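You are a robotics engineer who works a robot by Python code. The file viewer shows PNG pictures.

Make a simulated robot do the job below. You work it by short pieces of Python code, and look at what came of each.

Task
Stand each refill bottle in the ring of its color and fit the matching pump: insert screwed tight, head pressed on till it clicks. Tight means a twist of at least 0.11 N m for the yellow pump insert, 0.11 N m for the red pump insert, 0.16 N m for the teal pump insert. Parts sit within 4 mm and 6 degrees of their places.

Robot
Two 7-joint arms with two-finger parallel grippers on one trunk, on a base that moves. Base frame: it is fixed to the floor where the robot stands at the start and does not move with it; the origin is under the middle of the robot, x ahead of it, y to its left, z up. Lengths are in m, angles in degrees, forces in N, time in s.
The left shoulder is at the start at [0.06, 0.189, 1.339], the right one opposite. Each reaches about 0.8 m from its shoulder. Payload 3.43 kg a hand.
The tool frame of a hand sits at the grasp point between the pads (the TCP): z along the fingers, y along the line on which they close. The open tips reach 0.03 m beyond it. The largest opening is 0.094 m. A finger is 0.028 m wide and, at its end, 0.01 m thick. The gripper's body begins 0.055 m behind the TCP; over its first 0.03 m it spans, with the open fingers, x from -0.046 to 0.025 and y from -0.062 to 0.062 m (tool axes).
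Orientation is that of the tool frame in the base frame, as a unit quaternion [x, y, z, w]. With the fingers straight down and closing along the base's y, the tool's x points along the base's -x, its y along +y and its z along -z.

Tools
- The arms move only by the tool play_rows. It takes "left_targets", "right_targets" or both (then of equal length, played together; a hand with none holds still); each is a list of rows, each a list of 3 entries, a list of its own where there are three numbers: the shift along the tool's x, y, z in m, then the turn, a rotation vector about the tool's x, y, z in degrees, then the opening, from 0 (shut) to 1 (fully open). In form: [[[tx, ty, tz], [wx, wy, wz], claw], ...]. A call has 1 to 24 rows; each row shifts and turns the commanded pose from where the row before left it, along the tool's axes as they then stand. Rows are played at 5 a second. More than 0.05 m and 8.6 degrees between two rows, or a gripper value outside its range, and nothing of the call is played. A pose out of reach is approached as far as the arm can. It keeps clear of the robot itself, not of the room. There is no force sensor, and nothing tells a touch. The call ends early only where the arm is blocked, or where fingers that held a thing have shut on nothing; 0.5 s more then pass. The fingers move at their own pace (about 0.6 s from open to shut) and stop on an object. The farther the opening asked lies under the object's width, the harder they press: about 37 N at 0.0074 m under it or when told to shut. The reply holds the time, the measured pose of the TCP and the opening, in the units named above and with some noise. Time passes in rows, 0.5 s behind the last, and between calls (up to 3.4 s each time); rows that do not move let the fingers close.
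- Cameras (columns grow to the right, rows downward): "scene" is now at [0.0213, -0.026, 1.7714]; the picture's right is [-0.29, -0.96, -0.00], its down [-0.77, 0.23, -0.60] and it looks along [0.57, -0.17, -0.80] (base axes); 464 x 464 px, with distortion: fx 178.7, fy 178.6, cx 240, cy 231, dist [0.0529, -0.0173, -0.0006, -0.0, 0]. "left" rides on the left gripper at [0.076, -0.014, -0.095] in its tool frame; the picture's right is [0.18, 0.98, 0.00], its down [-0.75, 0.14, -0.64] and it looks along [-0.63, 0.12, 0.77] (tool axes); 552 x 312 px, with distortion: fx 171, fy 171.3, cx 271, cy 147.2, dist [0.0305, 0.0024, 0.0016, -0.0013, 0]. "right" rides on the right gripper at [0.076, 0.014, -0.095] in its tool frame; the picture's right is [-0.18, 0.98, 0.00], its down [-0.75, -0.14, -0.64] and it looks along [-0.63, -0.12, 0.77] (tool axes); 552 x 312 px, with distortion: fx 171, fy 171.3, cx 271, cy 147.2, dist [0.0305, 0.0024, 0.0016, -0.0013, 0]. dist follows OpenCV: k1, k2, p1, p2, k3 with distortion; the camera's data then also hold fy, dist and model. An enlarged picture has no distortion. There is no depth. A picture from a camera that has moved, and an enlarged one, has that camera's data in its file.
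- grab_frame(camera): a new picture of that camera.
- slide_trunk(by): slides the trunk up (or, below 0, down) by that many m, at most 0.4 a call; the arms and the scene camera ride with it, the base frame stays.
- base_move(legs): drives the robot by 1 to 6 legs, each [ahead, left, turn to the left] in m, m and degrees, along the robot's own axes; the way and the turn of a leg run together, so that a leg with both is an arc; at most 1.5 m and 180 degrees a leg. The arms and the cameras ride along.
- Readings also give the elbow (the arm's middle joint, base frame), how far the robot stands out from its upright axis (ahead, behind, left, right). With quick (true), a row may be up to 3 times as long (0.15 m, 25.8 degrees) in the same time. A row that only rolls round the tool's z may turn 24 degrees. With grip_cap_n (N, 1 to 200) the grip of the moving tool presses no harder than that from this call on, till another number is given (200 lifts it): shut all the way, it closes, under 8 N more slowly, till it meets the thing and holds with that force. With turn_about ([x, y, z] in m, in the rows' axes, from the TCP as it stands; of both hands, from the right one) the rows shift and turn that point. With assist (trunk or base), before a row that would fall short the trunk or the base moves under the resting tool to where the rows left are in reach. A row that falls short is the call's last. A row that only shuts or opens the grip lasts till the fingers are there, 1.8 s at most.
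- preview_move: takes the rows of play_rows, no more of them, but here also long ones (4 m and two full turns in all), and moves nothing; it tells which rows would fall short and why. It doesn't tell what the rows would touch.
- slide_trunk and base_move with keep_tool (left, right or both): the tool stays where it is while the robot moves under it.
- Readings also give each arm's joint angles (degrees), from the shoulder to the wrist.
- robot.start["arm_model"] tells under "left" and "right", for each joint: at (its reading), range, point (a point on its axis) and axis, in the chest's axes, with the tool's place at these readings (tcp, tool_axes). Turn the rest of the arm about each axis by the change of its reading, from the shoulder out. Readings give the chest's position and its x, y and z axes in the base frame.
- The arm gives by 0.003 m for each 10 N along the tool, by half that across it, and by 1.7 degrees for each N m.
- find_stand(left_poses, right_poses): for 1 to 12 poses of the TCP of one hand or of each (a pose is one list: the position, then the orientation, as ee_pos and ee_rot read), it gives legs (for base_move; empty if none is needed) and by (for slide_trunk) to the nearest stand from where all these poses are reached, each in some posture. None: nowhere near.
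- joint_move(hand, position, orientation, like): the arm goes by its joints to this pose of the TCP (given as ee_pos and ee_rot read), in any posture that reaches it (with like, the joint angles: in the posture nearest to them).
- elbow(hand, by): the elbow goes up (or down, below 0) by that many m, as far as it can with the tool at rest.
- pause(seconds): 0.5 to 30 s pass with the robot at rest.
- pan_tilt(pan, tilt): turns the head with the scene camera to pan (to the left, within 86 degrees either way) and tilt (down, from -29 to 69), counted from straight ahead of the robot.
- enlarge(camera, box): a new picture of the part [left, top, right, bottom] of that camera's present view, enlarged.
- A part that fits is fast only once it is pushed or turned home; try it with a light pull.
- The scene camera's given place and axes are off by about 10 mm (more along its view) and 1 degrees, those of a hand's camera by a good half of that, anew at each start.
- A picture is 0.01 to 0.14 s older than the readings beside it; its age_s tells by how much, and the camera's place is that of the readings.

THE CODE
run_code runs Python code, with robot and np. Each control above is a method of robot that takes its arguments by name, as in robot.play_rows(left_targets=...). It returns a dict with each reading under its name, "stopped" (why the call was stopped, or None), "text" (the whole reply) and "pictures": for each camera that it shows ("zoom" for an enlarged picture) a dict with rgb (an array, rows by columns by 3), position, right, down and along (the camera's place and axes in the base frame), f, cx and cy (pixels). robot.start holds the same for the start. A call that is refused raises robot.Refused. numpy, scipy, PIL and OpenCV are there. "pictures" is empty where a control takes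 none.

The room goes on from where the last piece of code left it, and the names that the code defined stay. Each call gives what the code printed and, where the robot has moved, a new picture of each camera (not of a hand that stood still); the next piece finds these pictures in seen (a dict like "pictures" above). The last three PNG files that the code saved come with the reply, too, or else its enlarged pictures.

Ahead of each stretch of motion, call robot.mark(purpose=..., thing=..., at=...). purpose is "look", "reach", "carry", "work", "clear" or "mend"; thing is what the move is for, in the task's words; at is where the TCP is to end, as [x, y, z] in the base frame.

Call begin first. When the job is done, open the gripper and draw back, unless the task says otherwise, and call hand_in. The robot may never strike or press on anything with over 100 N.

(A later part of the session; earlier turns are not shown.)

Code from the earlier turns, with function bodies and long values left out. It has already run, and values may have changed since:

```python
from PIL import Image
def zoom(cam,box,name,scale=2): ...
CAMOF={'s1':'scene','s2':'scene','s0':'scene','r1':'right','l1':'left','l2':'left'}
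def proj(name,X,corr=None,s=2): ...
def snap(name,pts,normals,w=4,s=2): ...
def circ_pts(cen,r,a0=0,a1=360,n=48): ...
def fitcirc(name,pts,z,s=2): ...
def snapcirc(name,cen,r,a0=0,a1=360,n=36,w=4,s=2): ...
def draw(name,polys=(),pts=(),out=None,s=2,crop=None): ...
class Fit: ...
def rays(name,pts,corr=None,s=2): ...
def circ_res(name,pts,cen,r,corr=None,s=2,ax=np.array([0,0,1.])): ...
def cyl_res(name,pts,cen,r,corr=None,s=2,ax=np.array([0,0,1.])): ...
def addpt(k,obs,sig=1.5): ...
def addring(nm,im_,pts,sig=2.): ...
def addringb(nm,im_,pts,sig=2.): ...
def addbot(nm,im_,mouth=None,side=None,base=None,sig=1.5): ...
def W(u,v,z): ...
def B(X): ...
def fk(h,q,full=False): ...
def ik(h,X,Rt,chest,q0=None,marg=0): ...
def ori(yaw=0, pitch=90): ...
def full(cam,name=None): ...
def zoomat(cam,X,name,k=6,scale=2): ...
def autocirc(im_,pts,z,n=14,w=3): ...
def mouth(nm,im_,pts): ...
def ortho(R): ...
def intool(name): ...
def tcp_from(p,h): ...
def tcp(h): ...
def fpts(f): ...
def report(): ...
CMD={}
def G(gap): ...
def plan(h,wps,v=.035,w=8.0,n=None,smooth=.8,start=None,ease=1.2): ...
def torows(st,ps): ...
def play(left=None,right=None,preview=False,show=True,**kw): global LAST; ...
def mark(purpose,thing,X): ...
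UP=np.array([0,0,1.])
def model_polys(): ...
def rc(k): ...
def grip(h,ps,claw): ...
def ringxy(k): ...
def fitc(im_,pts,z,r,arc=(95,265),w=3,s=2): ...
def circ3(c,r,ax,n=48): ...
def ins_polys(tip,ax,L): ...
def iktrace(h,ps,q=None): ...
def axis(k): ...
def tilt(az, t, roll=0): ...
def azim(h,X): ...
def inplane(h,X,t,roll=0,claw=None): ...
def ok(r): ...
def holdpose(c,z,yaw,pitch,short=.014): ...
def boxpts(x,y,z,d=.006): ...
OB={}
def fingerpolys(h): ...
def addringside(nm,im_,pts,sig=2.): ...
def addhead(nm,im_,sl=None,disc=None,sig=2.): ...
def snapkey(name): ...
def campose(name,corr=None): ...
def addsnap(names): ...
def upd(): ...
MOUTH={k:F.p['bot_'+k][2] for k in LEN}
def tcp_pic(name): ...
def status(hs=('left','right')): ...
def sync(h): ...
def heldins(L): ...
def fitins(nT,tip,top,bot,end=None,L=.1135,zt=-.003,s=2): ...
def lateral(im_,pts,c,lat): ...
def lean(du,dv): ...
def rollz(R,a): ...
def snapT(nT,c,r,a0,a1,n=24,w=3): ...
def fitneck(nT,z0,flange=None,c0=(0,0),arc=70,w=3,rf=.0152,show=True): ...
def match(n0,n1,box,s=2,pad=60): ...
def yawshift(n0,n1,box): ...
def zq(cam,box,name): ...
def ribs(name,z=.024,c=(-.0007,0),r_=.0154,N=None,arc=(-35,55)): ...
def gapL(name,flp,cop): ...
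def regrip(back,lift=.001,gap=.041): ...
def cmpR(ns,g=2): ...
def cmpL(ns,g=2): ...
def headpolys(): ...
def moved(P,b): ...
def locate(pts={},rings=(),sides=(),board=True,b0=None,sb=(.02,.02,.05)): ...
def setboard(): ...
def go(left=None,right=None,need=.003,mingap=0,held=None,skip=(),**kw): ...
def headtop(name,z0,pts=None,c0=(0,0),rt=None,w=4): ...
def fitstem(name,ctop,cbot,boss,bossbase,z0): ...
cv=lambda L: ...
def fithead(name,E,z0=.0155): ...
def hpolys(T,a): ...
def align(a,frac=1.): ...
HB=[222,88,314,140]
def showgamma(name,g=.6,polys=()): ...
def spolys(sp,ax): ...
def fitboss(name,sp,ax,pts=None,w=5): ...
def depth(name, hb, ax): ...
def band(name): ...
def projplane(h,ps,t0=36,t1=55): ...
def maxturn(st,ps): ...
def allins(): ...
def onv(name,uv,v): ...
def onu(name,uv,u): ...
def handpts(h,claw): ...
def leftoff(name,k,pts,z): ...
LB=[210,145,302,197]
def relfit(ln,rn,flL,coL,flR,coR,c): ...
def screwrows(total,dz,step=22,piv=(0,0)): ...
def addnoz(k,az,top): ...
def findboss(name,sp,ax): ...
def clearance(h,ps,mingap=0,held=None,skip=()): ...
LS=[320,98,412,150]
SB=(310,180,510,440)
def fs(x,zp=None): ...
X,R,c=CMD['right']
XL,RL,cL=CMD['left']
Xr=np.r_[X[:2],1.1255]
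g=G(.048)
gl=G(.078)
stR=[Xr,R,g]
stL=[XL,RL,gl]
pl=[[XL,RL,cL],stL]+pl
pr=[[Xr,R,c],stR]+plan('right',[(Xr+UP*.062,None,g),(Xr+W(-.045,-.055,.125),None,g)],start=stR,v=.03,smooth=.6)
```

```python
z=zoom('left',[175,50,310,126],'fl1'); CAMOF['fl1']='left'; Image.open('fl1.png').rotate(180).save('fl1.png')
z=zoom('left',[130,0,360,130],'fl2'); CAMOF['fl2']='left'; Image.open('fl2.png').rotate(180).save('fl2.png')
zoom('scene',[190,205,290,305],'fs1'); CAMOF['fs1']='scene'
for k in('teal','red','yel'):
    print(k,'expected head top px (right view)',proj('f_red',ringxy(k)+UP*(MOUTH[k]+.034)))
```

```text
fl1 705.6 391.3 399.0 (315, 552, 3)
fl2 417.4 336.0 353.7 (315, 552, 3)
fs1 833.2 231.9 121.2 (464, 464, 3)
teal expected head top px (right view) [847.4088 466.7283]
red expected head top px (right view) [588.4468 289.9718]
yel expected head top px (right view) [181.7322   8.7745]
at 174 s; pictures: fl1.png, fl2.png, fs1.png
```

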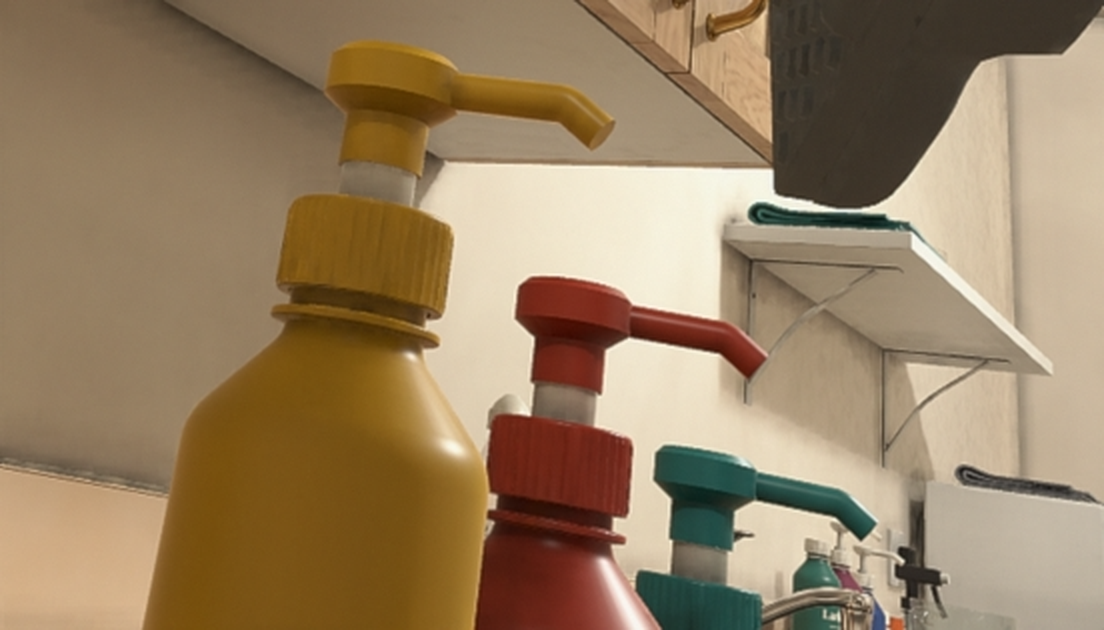

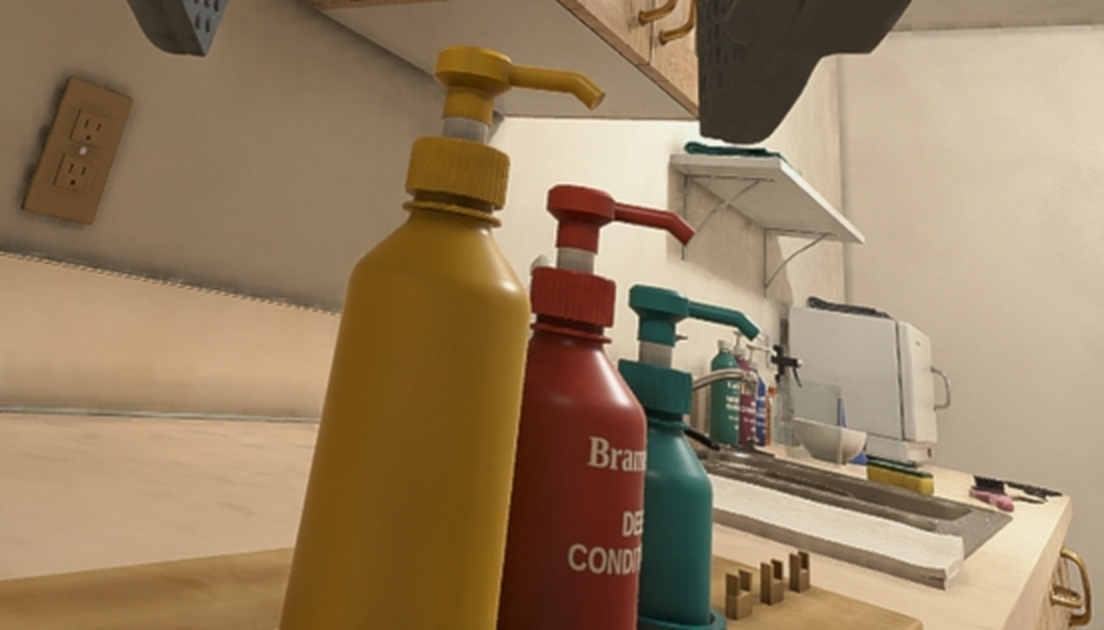

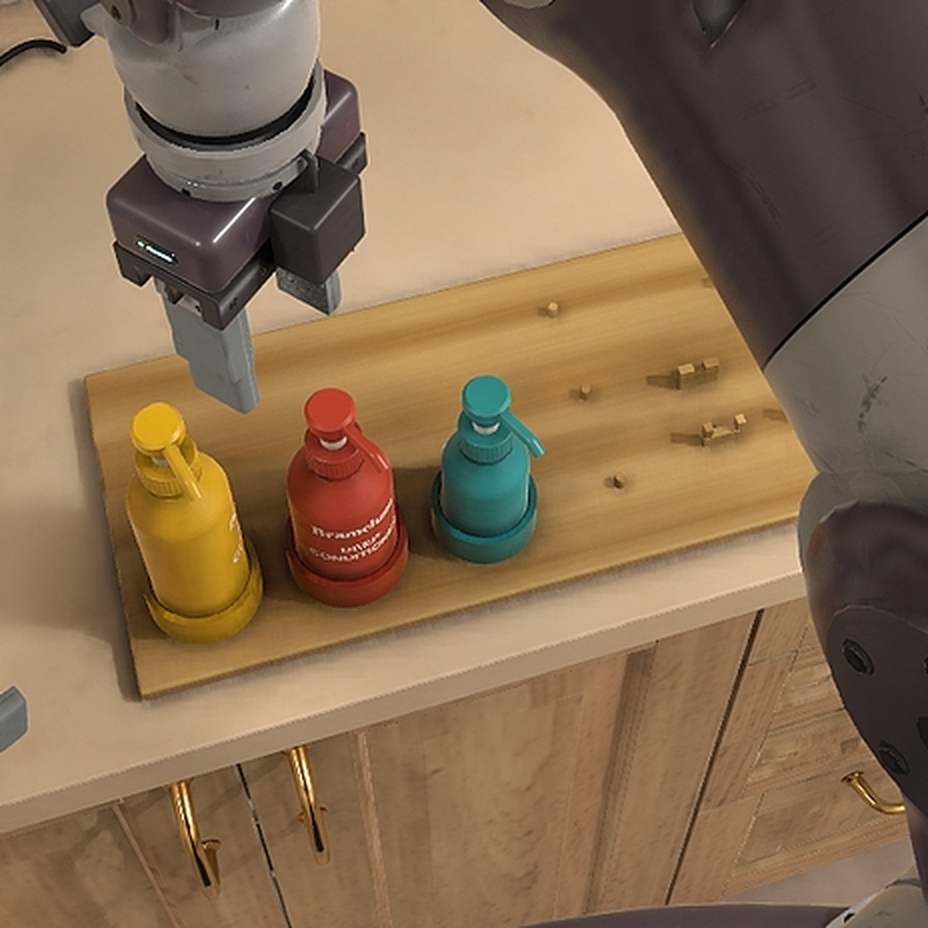

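Request:
hand_in()

```text
Handed in.
```

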